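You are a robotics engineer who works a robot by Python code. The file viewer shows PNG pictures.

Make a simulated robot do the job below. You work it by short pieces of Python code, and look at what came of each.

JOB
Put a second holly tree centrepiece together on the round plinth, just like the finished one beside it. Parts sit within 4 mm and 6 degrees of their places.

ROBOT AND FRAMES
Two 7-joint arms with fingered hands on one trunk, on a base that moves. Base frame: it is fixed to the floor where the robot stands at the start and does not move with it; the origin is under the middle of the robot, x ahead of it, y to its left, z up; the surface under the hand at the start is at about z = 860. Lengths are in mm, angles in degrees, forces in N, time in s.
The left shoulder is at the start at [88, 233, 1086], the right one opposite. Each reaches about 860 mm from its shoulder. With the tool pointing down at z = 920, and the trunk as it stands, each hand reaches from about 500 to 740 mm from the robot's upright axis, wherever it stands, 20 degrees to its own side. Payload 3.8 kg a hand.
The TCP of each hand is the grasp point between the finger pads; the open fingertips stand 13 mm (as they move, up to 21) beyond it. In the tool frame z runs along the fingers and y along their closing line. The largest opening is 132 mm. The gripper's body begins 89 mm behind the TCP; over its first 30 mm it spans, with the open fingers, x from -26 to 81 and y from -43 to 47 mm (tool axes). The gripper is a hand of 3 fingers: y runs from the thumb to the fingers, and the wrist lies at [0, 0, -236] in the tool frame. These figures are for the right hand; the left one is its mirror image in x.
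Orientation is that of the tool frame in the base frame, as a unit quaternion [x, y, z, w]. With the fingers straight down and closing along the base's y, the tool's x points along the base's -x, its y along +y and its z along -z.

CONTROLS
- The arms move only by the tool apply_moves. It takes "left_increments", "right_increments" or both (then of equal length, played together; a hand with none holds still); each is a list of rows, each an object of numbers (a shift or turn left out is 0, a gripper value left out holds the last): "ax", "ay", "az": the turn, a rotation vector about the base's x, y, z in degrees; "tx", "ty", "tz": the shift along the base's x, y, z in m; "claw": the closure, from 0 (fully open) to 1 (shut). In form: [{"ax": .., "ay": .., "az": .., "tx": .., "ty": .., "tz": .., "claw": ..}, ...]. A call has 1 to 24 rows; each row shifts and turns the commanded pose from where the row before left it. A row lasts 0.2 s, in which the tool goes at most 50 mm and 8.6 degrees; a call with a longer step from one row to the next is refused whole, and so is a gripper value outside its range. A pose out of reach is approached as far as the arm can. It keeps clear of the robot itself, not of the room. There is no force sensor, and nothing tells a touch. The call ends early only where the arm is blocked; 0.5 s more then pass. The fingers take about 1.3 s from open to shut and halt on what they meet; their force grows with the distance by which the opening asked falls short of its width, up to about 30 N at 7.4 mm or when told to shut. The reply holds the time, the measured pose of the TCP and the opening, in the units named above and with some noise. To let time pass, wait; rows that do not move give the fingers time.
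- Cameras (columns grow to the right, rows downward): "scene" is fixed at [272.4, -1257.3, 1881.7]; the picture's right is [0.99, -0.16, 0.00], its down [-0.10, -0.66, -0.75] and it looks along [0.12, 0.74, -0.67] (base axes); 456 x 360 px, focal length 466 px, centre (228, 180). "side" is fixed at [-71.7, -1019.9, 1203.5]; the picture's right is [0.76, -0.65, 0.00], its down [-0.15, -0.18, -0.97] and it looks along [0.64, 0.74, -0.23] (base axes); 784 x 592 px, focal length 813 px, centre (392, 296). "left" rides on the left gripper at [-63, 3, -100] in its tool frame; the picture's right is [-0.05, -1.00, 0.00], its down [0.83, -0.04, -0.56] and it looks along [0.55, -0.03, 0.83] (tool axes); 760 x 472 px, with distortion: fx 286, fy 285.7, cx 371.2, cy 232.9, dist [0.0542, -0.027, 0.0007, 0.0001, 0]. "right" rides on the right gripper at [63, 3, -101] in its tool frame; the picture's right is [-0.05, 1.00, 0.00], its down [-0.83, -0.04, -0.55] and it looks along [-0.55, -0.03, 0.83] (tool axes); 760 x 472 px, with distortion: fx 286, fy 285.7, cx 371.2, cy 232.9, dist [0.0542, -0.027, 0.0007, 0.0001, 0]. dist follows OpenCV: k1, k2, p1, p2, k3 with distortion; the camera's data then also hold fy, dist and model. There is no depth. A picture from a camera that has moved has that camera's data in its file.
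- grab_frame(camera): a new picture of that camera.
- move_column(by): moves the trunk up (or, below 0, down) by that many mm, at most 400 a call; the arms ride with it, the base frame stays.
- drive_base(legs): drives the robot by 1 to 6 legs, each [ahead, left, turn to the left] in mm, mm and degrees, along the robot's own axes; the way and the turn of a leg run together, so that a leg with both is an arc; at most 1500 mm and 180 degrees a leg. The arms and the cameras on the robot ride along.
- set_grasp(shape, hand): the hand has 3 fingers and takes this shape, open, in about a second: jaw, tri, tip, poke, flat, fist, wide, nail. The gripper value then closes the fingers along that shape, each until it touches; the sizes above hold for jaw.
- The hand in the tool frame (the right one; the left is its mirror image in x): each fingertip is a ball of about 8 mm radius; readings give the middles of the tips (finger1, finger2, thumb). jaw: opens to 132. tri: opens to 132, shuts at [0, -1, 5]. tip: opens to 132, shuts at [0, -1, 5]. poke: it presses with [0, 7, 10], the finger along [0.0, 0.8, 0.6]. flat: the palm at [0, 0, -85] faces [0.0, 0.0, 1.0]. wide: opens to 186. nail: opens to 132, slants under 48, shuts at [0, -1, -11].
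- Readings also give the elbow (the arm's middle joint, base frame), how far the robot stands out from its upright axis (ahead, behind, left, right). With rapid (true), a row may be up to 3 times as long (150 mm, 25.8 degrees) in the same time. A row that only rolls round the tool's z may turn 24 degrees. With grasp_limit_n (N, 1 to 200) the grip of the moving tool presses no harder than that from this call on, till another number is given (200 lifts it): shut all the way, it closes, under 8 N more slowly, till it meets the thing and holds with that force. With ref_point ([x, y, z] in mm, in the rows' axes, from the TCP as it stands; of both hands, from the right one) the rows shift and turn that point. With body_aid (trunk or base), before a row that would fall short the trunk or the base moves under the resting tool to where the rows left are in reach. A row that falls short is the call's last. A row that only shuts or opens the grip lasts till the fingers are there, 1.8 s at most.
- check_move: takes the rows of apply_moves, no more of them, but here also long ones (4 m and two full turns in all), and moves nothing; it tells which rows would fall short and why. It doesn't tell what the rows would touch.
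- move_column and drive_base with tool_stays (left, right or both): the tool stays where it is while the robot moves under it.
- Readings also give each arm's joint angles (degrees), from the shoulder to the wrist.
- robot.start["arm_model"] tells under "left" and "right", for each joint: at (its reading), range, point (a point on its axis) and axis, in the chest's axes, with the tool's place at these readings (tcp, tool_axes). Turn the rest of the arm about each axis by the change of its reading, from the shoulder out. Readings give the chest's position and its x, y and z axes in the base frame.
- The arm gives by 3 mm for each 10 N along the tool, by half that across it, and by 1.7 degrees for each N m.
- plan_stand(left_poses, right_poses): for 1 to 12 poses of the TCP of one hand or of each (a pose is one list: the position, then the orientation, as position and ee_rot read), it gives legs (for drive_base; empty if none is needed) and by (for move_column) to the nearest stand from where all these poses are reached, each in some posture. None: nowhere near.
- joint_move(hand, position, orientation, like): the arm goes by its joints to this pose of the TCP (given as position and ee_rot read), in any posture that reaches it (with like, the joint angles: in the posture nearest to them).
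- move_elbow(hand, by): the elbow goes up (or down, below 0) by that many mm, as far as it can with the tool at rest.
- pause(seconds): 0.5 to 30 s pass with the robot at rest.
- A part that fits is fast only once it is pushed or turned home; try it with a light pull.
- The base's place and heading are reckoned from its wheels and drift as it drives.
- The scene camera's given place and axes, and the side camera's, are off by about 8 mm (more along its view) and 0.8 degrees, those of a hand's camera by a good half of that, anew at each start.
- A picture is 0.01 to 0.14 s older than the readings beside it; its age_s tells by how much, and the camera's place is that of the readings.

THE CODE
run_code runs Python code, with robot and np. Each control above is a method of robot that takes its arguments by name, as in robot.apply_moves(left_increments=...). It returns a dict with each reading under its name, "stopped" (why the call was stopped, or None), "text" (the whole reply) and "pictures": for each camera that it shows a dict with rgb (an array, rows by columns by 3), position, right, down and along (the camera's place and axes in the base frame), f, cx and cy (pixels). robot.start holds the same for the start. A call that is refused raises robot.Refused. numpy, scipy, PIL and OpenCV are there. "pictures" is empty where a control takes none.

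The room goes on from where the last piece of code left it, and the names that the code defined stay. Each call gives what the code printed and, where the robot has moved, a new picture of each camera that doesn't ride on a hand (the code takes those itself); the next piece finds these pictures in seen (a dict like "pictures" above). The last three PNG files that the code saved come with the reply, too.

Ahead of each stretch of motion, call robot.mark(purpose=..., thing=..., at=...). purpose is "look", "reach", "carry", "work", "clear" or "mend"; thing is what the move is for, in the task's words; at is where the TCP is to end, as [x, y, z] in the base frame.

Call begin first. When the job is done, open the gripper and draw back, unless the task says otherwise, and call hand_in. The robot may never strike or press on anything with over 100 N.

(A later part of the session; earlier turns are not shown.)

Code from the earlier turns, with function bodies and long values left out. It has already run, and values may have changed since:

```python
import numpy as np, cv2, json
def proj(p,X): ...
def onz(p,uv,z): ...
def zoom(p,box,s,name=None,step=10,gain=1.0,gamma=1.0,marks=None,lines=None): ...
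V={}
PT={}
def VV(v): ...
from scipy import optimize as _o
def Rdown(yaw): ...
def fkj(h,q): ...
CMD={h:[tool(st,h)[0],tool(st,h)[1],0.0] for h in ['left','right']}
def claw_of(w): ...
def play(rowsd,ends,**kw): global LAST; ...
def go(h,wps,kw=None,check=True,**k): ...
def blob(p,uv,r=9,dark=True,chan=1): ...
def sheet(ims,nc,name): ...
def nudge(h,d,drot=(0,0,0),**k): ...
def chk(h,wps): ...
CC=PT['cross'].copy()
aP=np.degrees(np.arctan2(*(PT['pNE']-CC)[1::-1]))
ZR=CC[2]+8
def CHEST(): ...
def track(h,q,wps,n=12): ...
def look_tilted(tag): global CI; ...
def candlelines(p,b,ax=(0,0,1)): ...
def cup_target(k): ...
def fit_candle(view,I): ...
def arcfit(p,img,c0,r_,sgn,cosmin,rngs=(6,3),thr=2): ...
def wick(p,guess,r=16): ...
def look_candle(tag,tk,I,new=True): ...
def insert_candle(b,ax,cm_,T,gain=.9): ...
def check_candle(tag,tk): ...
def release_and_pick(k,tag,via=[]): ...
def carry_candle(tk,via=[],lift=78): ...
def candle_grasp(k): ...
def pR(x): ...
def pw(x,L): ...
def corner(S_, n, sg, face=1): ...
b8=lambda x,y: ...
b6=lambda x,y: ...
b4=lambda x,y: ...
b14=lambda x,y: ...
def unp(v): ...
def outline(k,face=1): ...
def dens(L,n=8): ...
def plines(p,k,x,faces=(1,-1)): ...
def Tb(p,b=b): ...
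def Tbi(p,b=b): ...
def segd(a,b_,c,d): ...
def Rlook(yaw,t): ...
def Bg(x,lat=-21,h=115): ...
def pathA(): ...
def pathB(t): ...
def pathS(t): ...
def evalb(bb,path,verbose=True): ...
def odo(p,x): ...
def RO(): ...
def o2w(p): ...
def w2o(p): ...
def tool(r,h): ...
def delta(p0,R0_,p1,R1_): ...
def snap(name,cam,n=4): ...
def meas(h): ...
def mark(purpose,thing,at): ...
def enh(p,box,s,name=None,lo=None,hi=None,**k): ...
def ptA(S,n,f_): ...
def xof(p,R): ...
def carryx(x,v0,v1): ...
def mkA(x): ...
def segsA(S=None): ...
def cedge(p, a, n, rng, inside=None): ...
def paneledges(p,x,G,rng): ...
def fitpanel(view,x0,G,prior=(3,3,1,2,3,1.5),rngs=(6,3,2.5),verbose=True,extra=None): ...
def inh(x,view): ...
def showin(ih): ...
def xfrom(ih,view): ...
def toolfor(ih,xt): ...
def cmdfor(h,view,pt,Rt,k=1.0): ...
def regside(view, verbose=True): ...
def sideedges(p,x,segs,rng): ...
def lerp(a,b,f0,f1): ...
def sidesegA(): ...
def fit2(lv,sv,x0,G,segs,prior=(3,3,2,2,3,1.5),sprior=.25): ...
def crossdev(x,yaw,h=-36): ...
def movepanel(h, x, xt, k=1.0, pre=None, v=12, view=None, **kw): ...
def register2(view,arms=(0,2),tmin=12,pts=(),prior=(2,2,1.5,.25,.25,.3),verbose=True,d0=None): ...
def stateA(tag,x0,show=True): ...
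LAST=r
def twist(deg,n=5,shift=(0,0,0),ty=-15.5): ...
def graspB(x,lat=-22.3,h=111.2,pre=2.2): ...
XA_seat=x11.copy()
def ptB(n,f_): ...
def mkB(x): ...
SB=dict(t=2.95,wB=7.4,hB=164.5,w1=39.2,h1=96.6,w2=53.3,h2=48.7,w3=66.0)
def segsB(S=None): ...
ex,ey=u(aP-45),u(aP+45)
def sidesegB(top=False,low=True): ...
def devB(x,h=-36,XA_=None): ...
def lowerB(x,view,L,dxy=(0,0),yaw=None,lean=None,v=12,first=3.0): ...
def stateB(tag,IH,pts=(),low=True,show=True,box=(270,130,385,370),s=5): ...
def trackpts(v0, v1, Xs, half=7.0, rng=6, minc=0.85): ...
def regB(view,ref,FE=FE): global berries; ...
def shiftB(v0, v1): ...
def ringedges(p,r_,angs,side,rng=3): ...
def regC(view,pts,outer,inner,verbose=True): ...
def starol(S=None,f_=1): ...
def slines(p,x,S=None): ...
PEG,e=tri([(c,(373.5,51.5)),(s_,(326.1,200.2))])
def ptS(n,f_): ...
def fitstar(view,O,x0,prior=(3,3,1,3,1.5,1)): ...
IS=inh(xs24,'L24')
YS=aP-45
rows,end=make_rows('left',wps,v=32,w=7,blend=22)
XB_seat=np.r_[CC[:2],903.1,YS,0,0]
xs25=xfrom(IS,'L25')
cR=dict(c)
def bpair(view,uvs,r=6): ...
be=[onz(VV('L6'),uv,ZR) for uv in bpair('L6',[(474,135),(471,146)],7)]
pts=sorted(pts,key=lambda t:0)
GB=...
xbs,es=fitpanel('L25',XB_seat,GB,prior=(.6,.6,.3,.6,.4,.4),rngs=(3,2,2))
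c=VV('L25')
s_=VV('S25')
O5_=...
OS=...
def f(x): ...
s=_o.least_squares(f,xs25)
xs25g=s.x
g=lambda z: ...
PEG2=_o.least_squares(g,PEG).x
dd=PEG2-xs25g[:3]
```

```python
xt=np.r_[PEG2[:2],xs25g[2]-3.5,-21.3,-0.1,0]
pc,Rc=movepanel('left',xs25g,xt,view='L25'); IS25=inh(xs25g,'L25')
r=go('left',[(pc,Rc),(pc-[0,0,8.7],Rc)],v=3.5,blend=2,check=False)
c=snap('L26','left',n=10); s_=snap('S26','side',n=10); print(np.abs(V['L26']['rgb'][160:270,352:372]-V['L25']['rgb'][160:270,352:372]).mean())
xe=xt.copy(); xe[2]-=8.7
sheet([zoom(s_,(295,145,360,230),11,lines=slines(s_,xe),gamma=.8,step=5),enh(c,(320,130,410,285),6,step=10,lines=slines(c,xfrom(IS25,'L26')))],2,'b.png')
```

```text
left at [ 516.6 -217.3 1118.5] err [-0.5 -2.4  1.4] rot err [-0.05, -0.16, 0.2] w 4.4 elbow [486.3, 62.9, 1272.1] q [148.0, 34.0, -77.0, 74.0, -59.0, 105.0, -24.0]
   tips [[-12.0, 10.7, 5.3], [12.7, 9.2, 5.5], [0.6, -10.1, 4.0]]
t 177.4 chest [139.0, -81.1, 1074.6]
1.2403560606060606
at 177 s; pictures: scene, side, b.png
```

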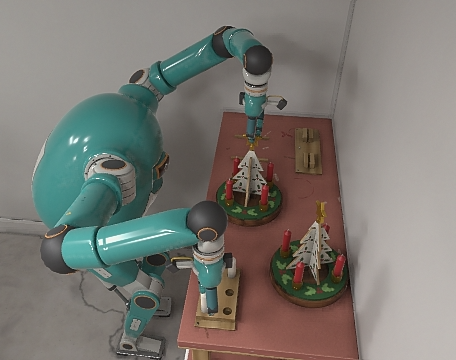

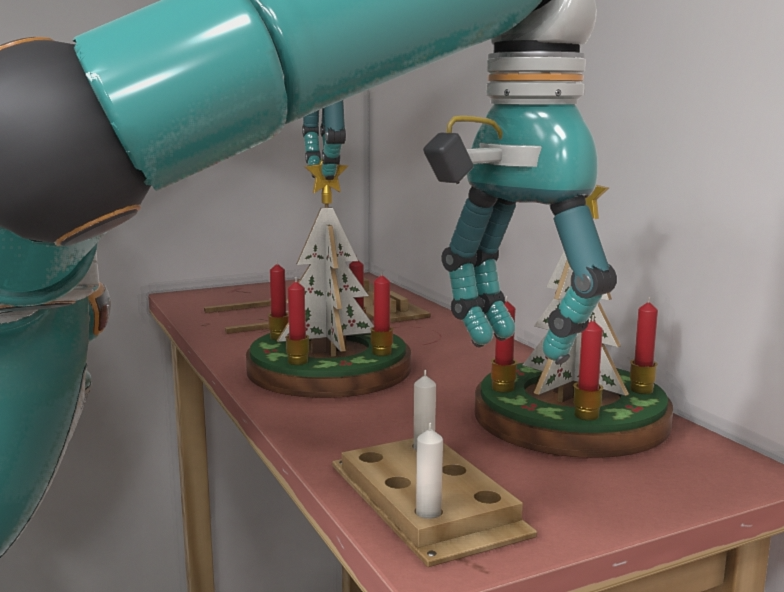

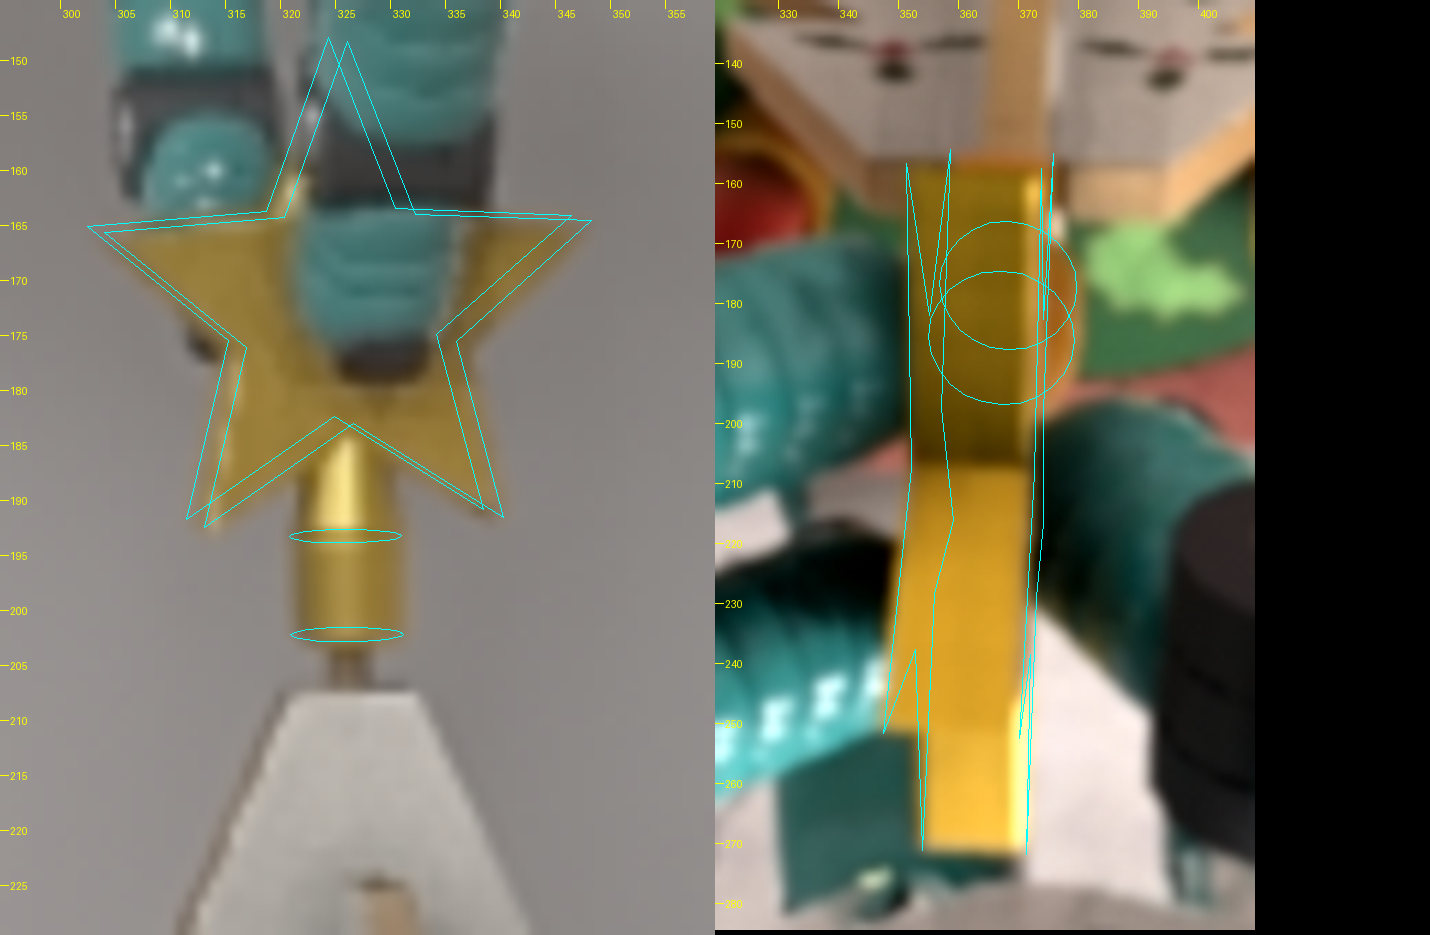

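```python
mark('work','star',CMD['left'][0]-[0,0,5.3])
r=nudge('left',(0,0,-7.6),v=4)
c=snap('L27','left',n=10); s_=snap('S27','side',n=10); print(np.abs(V['L27']['rgb'][160:270,352:372]-V['L25']['rgb'][160:270,352:372]).mean())
xe[2]=1067.6
sheet([zoom(s_,(295,145,360,230),11,gamma=.8,step=5),zoom(s_,(295,145,360,230),11,lines=slines(s_,xe),gamma=.8,step=5)],2,'b.png')
```

```text
left at [ 516.8 -217.1 1111.1] err [-0.3 -2.2  1.6] rot err [-0.21, -0.36, 0.2] w 4.4 elbow [487.6, 65.5, 1269.7] q [148.0, 34.0, -77.0, 75.0, -59.0, 104.0, -23.0]
   tips [[-12.0, 10.7, 5.3], [12.7, 9.2, 5.5], [0.6, -10.1, 4.0]]
t 178.3 chest [138.8, -81.1, 1074.7]
2.82274494949495
at 178 s; pictures: scene, side, b.png
```

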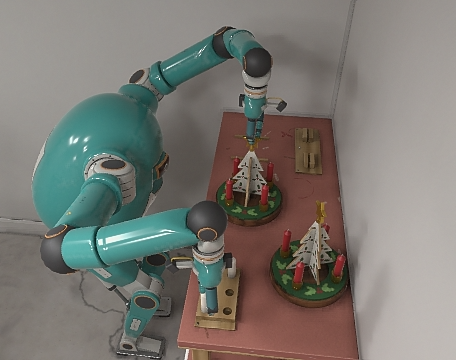

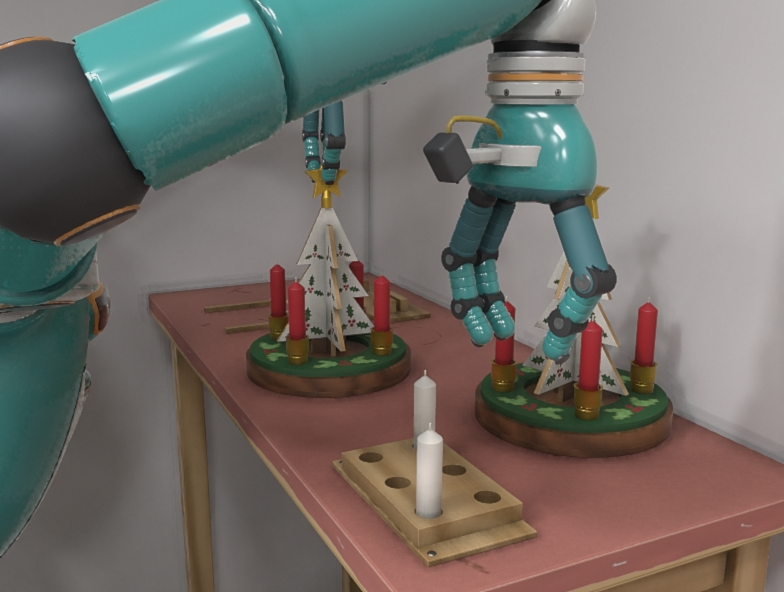

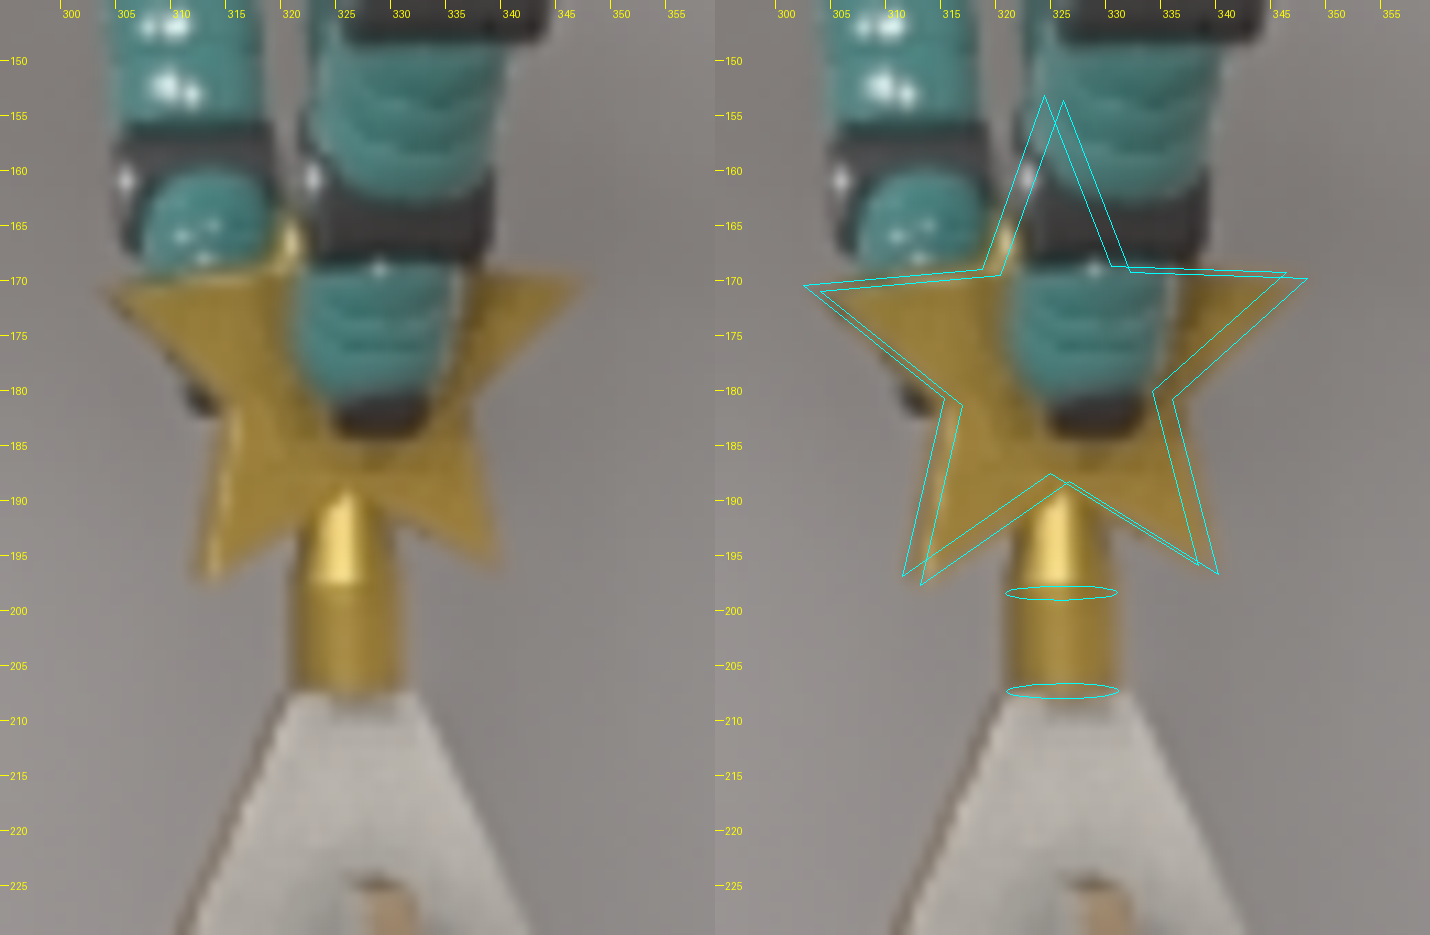

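```python
p0,R0_=CMD['left'][:2]; END=np.array([560.,-50,1150])
mark('clear','star',END)
rows=[dict(delta(p0,R0_,p0+[0,0,0.5],R0_),claw=float(1+(claw_of(34)-1)*k/3)) for k in (1,2,3)]
r=play({'left':rows},{'left':[p0+[0,0,1.5],R0_,claw_of(34)]})
c=snap('L28','left',n=10); s_=snap('S28','side',n=10)
sheet([zoom(s_,(295,145,360,230),11,gamma=.8,step=5),enh(c,(280,0,460,300),3,step=20)],2,'b.png')
p0=CMD['left'][0]
wps=[(p0+[0,0,54],R0_),(END,Rdown(0))]; o=chk('left',wps)
qq=np.array(LAST['left_joint angles']); C=CHEST()
for w_ in wps:
    qq=track('left',qq,[(w2o(w_[0]),RO().inv()*w_[1])]); e=C[0]+C[1]@fkj('left',qq)[2][3]; print(qq.round(),'wall',int(447-.252*e[0]-.968*e[1]))
```

```text
left at [ 517.9 -217.2 1111.4] err [ 0.8 -2.3  0.4] rot err [-0.07, -0.27, 0.2] w 34.3 elbow [487.6, 65.5, 1269.7] q [148.0, 34.0, -77.0, 75.0, -60.0, 104.0, -24.0]
   tips [[-11.5, 25.4, 6.0], [11.1, 24.7, 5.5], [0.0, -25.7, 3.9]]
t 180.2 chest [139.0, -81.2, 1074.6]
left every row is in reach
[152.  32. -76.  65. -58. 111. -28.] wall 276
[148.  62. -78.  90. -56. 109. -11.] wall 112
at 180 s; pictures: scene, side, b.png
```

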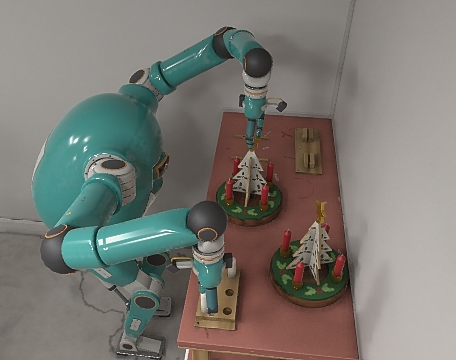

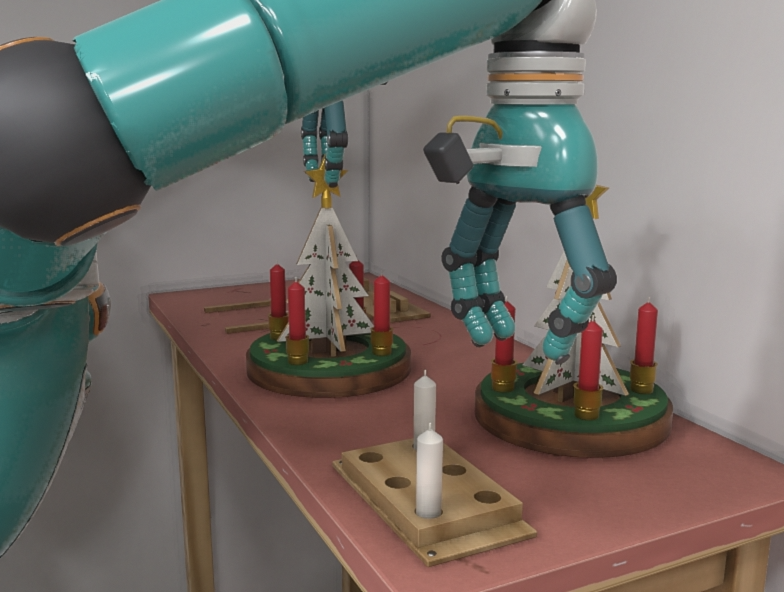

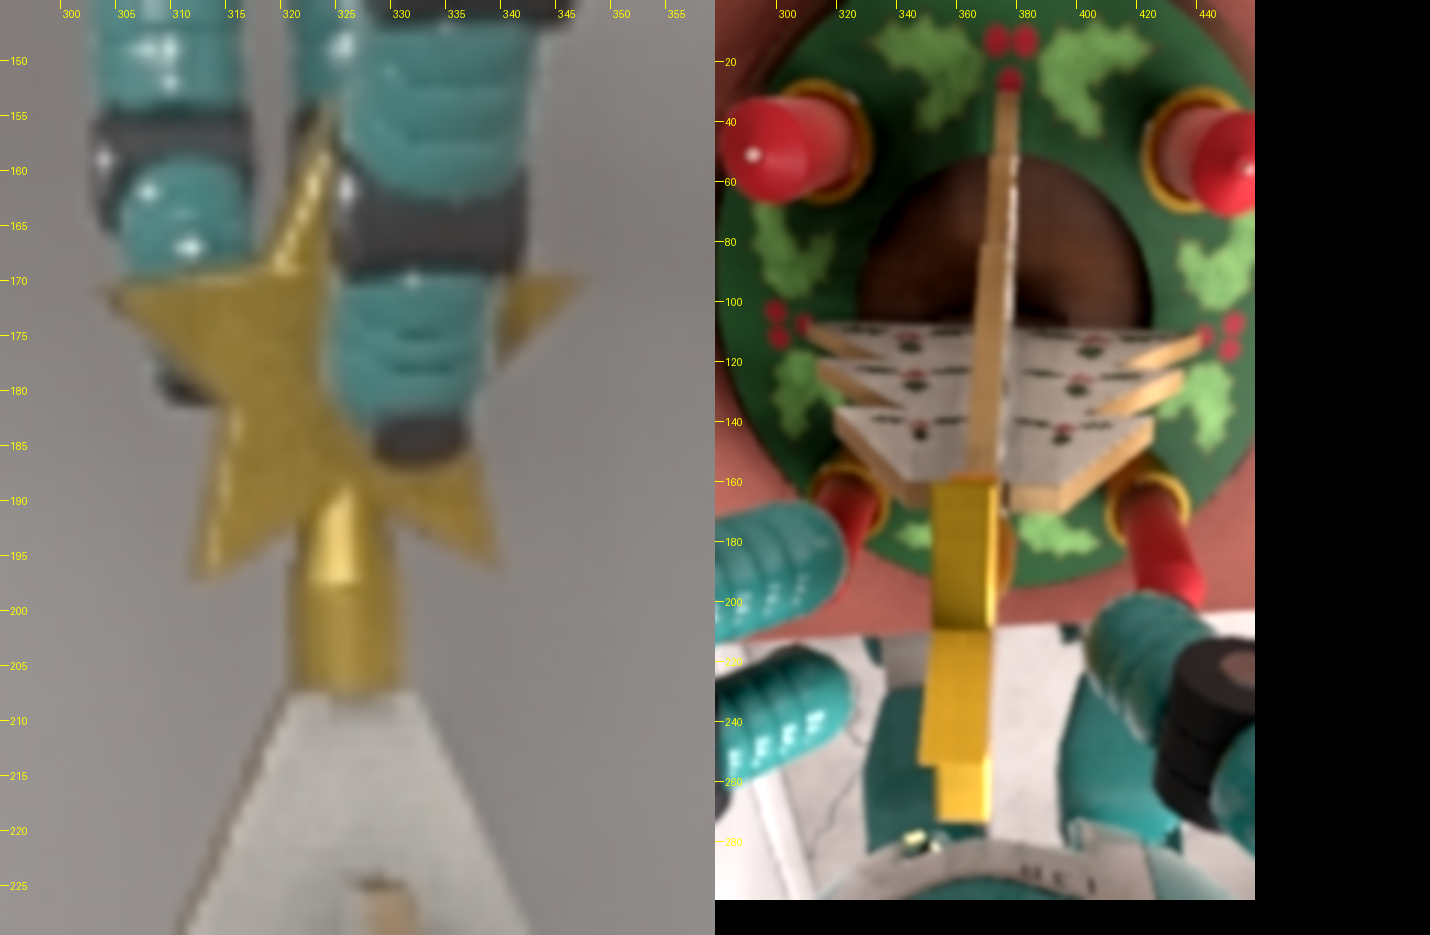

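```python
END=np.array([575.,-55,1160])
mark('clear','star',END)
r=go('left',[(p0+[0,0,60],R0_),(END,Rdown(5))],v=30,blend=10,claw=claw_of(60))
s_=snap('S29','side',n=12); a=snap('C29','scene',n=12); c=snap('L29','left',n=8)
xs=np.r_[PEG2[:2],1067.7,YS,0,0]
zoom(s_,(235,135,425,405),5,'a.png',gamma=.8,step=20)
zoom(a,(205,125,360,315),6,'b.png',gamma=.8,step=20)
zoom(c,(0,0,760,472),2,'c.png',step=50)
```

```text
left at [ 575.4  -57.4 1159.2] err [ 0.4 -2.4 -0.8] rot err [0.01, -0.23, 0.05] w 59.7 elbow [482.1, 206.7, 1281.2] q [149.0, 59.0, -80.0, 85.0, -56.0, 110.0, -9.0]
   tips [[-12.6, 38.1, 5.5], [11.9, 38.0, 4.2], [-0.2, -39.0, 3.9]]
t 182.5 chest [137.6, -81.2, 1075.0]
at 183 s; pictures: scene, side, a.png, b.png, c.png
```

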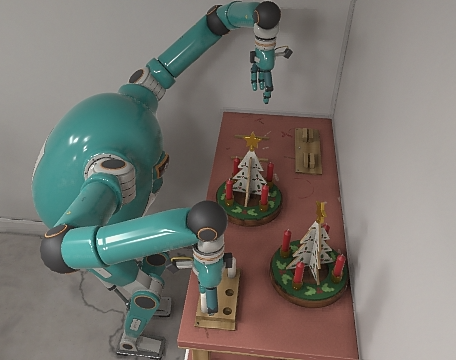

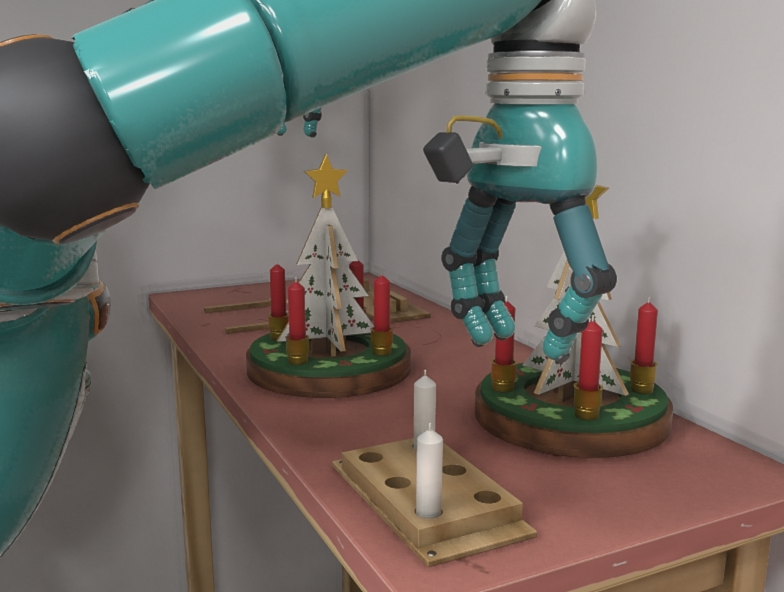

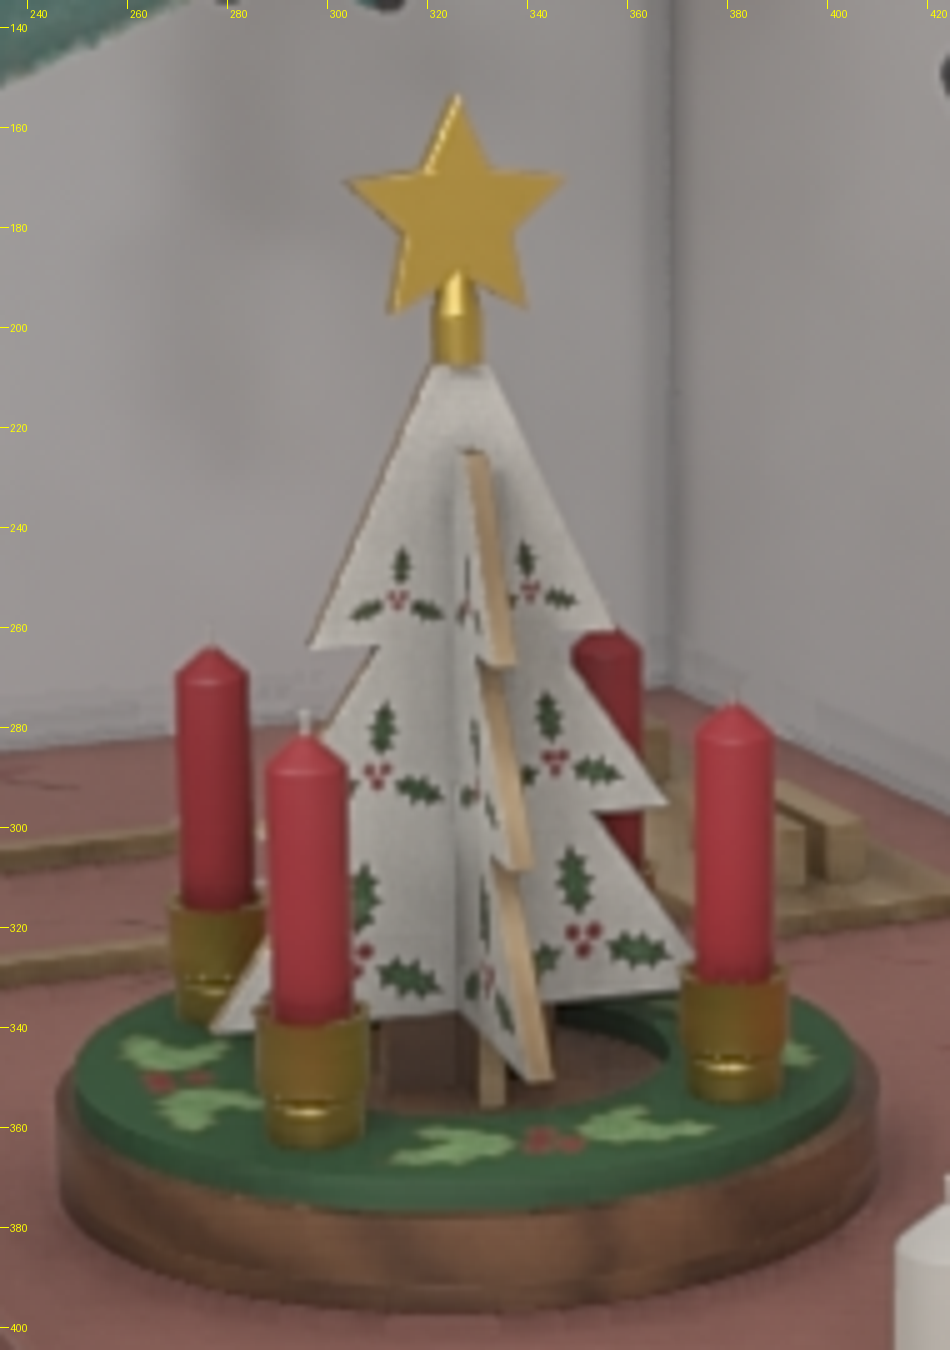

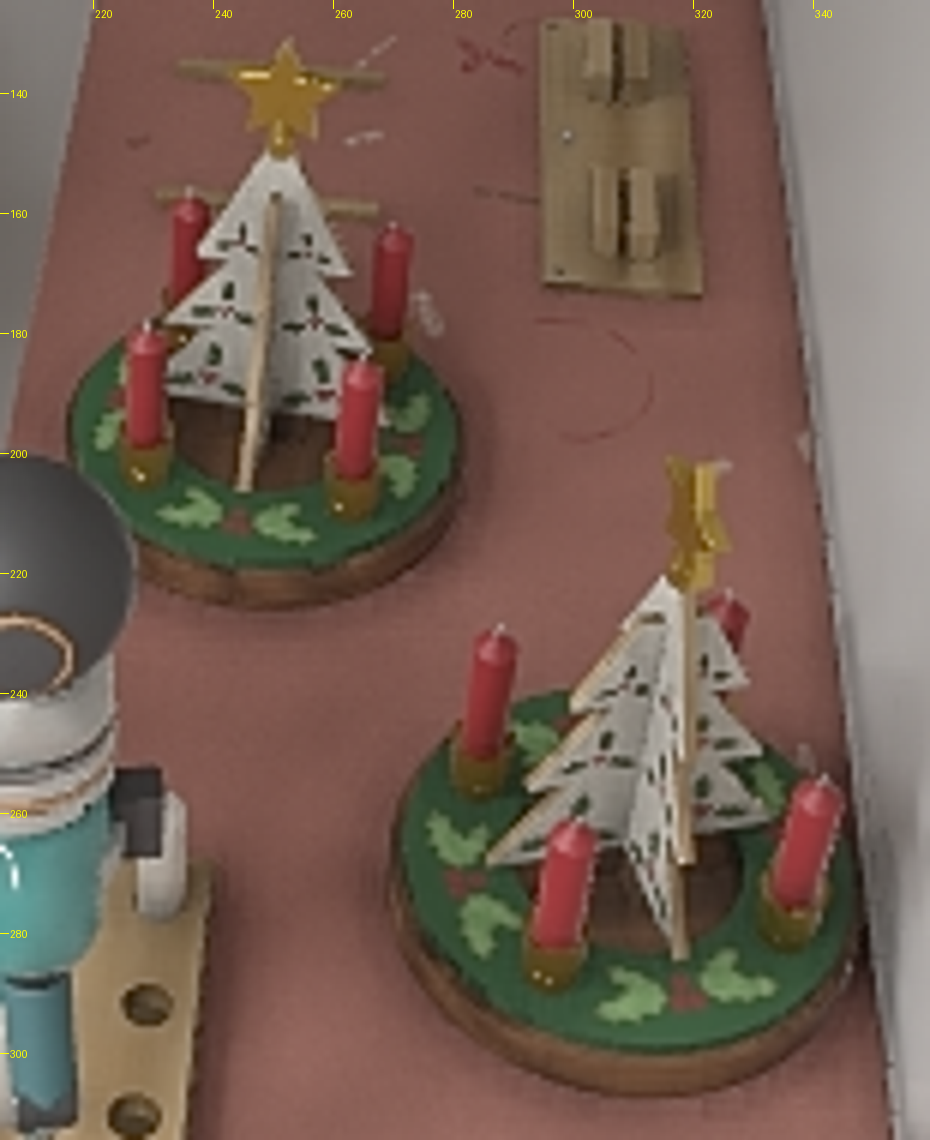

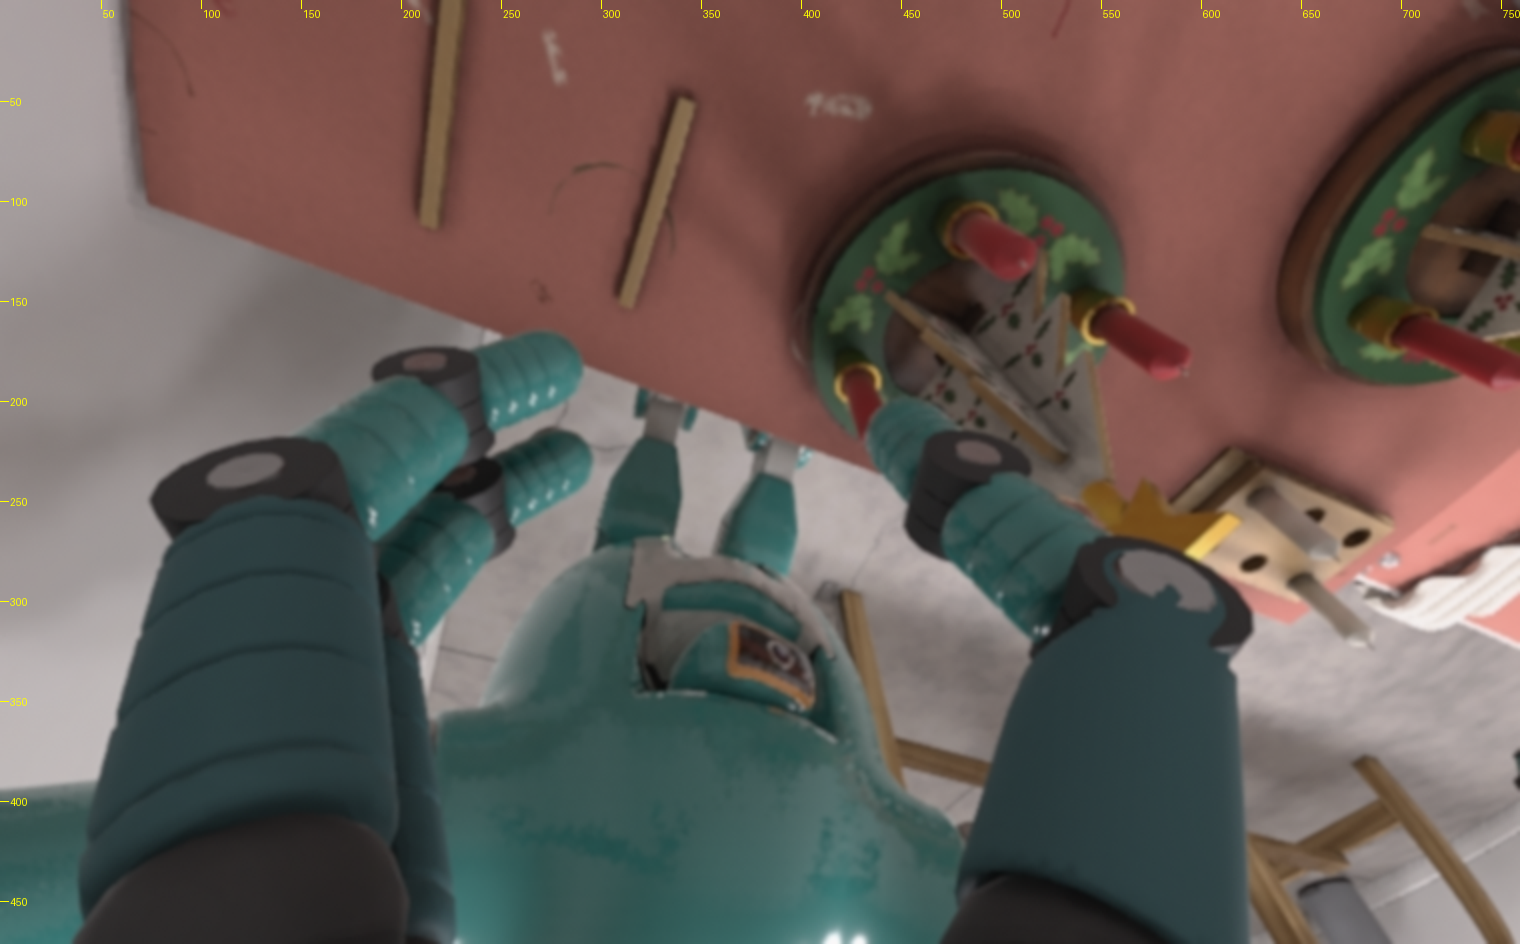

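```python
s_=VV('S29'); XAn=np.r_[CC[:2],903.4,aP+45,0,0]; XBn=np.r_[CC[:2],903.4,aP-45,0,0]; XSn=np.r_[CC[:2],1068,aP-45,0,0]
L=plines(s_,'A',XAn,(1,))+plines(s_,'B',XBn,(-1,))+slines(s_,XSn)
mk=proj(s_,[np.r_[PT[k][:2],995.5] for k in ('pNE','pNW','pSE','pSW')])
zoom(s_,(255,140,405,380),6,'a.png',gamma=.8,step=20,lines=L,marks=mk)
st=robot.start['pictures']['scene']['rgb'].astype(float); now=V['C29']['rgb']
sheet([zoom({'rgb':st},(170,105,360,345),4,step=20),zoom({'rgb':now},(170,105,360,345),4,step=20)],2,'b.png')
O=[('top',-1,(326.0,153.2)),('far',-1,(304.3,170.8)),('near',-1,(348,169.8))]
print([ (np.array(uv)-proj(s_,pw(XSn,ptS(n,f_)))[0]).round(1).tolist() for n,f_,uv in O])
c=VV('L28'); regC('L28',[],list(range(50,100,6))+list(range(-135,-80,6)),list(range(-95,-35,6))+list(range(-5,50,6)))
x=fitstar('L28',[('near',0,(362.8,160.5),.8),('nearin',0,(362,209.5),1),('top',0,(359.3,254),.8),('far',0,(362.6,273.5),.8)],XSn,prior=(.5,.5,.5,5,1.5,1)); print('star yaw off',x[3]-XSn[3])
```

```text
[[-0.2, -0.1], [0.1, 0.1], [-0.4, 0.3]]
reg [-0.33, 1.2, 0.43, 0.03, -0.05, -0.02, -0.17, -1.32] pts [] edges 18 20 0.47
[516.41, -214.83, 1067.96, -21.09, -0.01, -0.55] [-0.1, -1.1, 0.5, 0.6, -0.2, 0.8, 0.0, -0.5]
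star yaw off 0.3545584508171338
at 183 s; pictures: a.png, b.png
```

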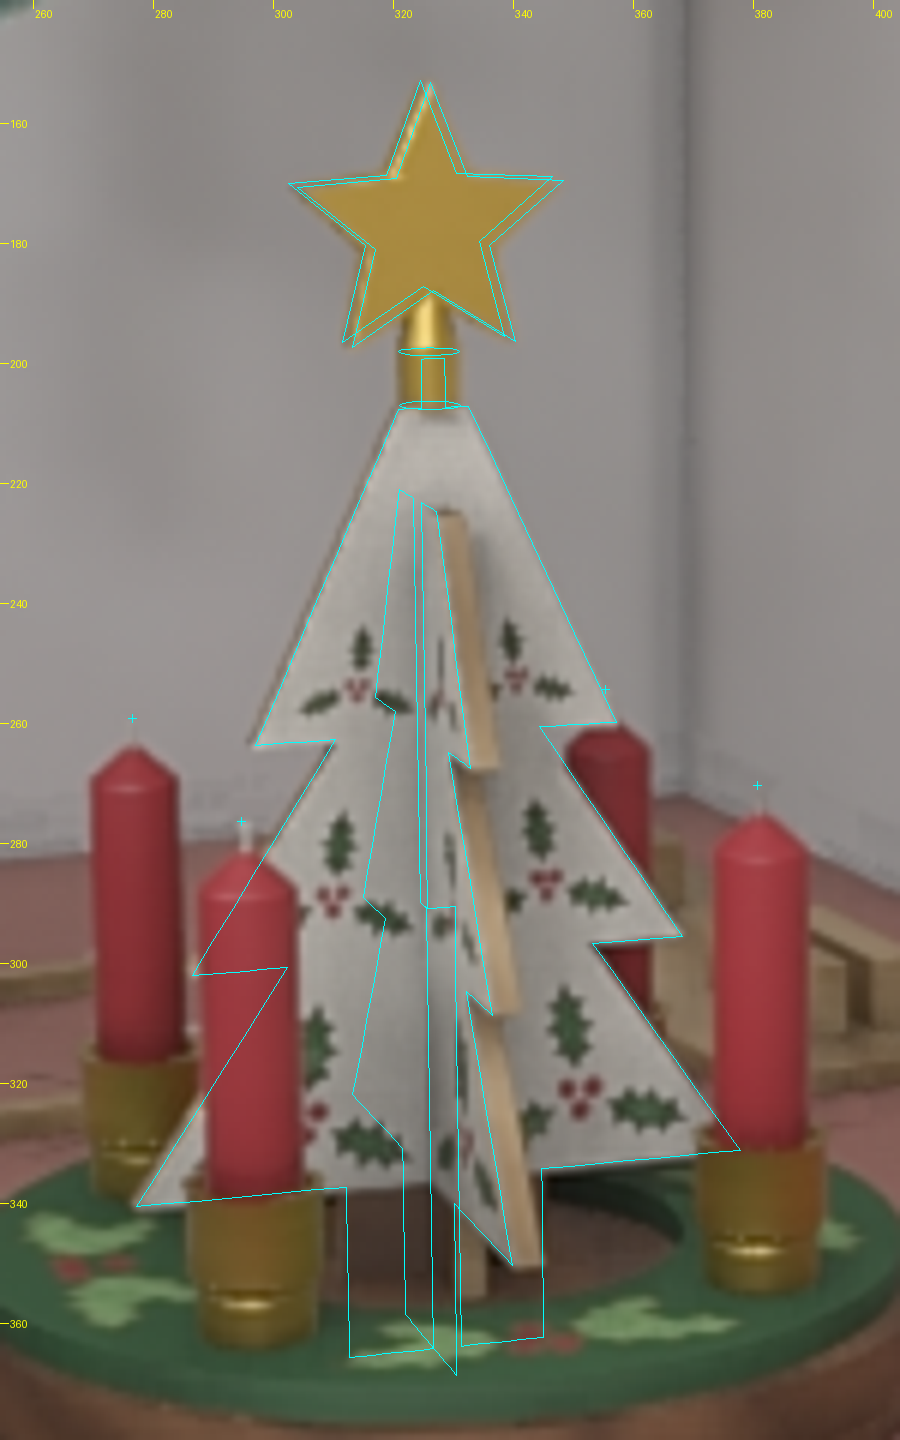

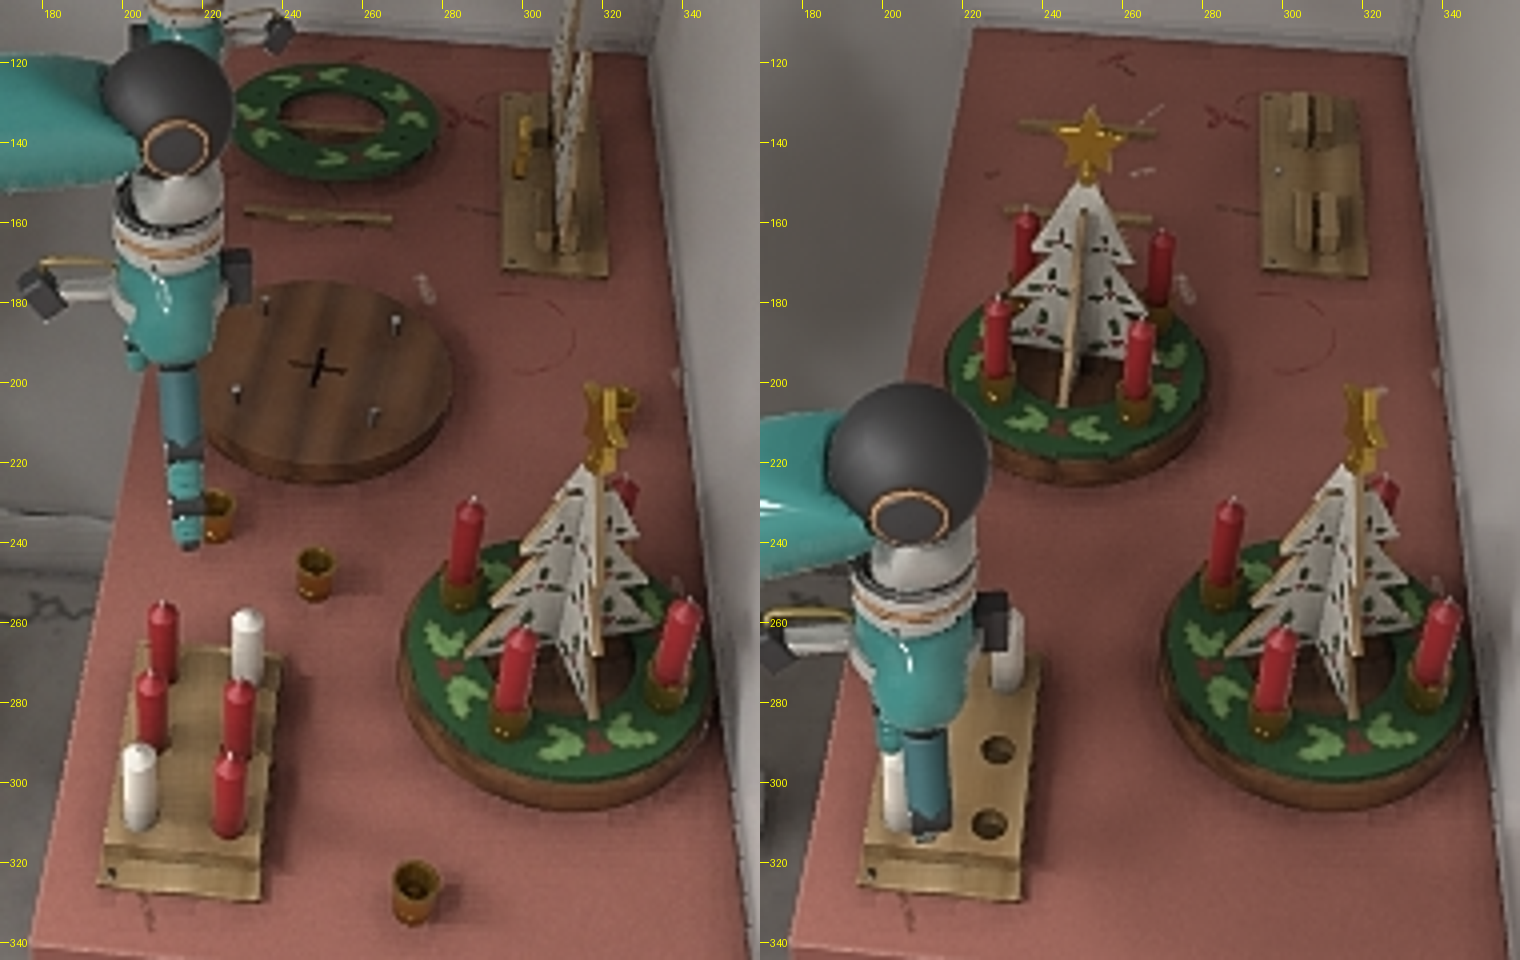

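Request:
hand_in()

```text
Handed in.
```

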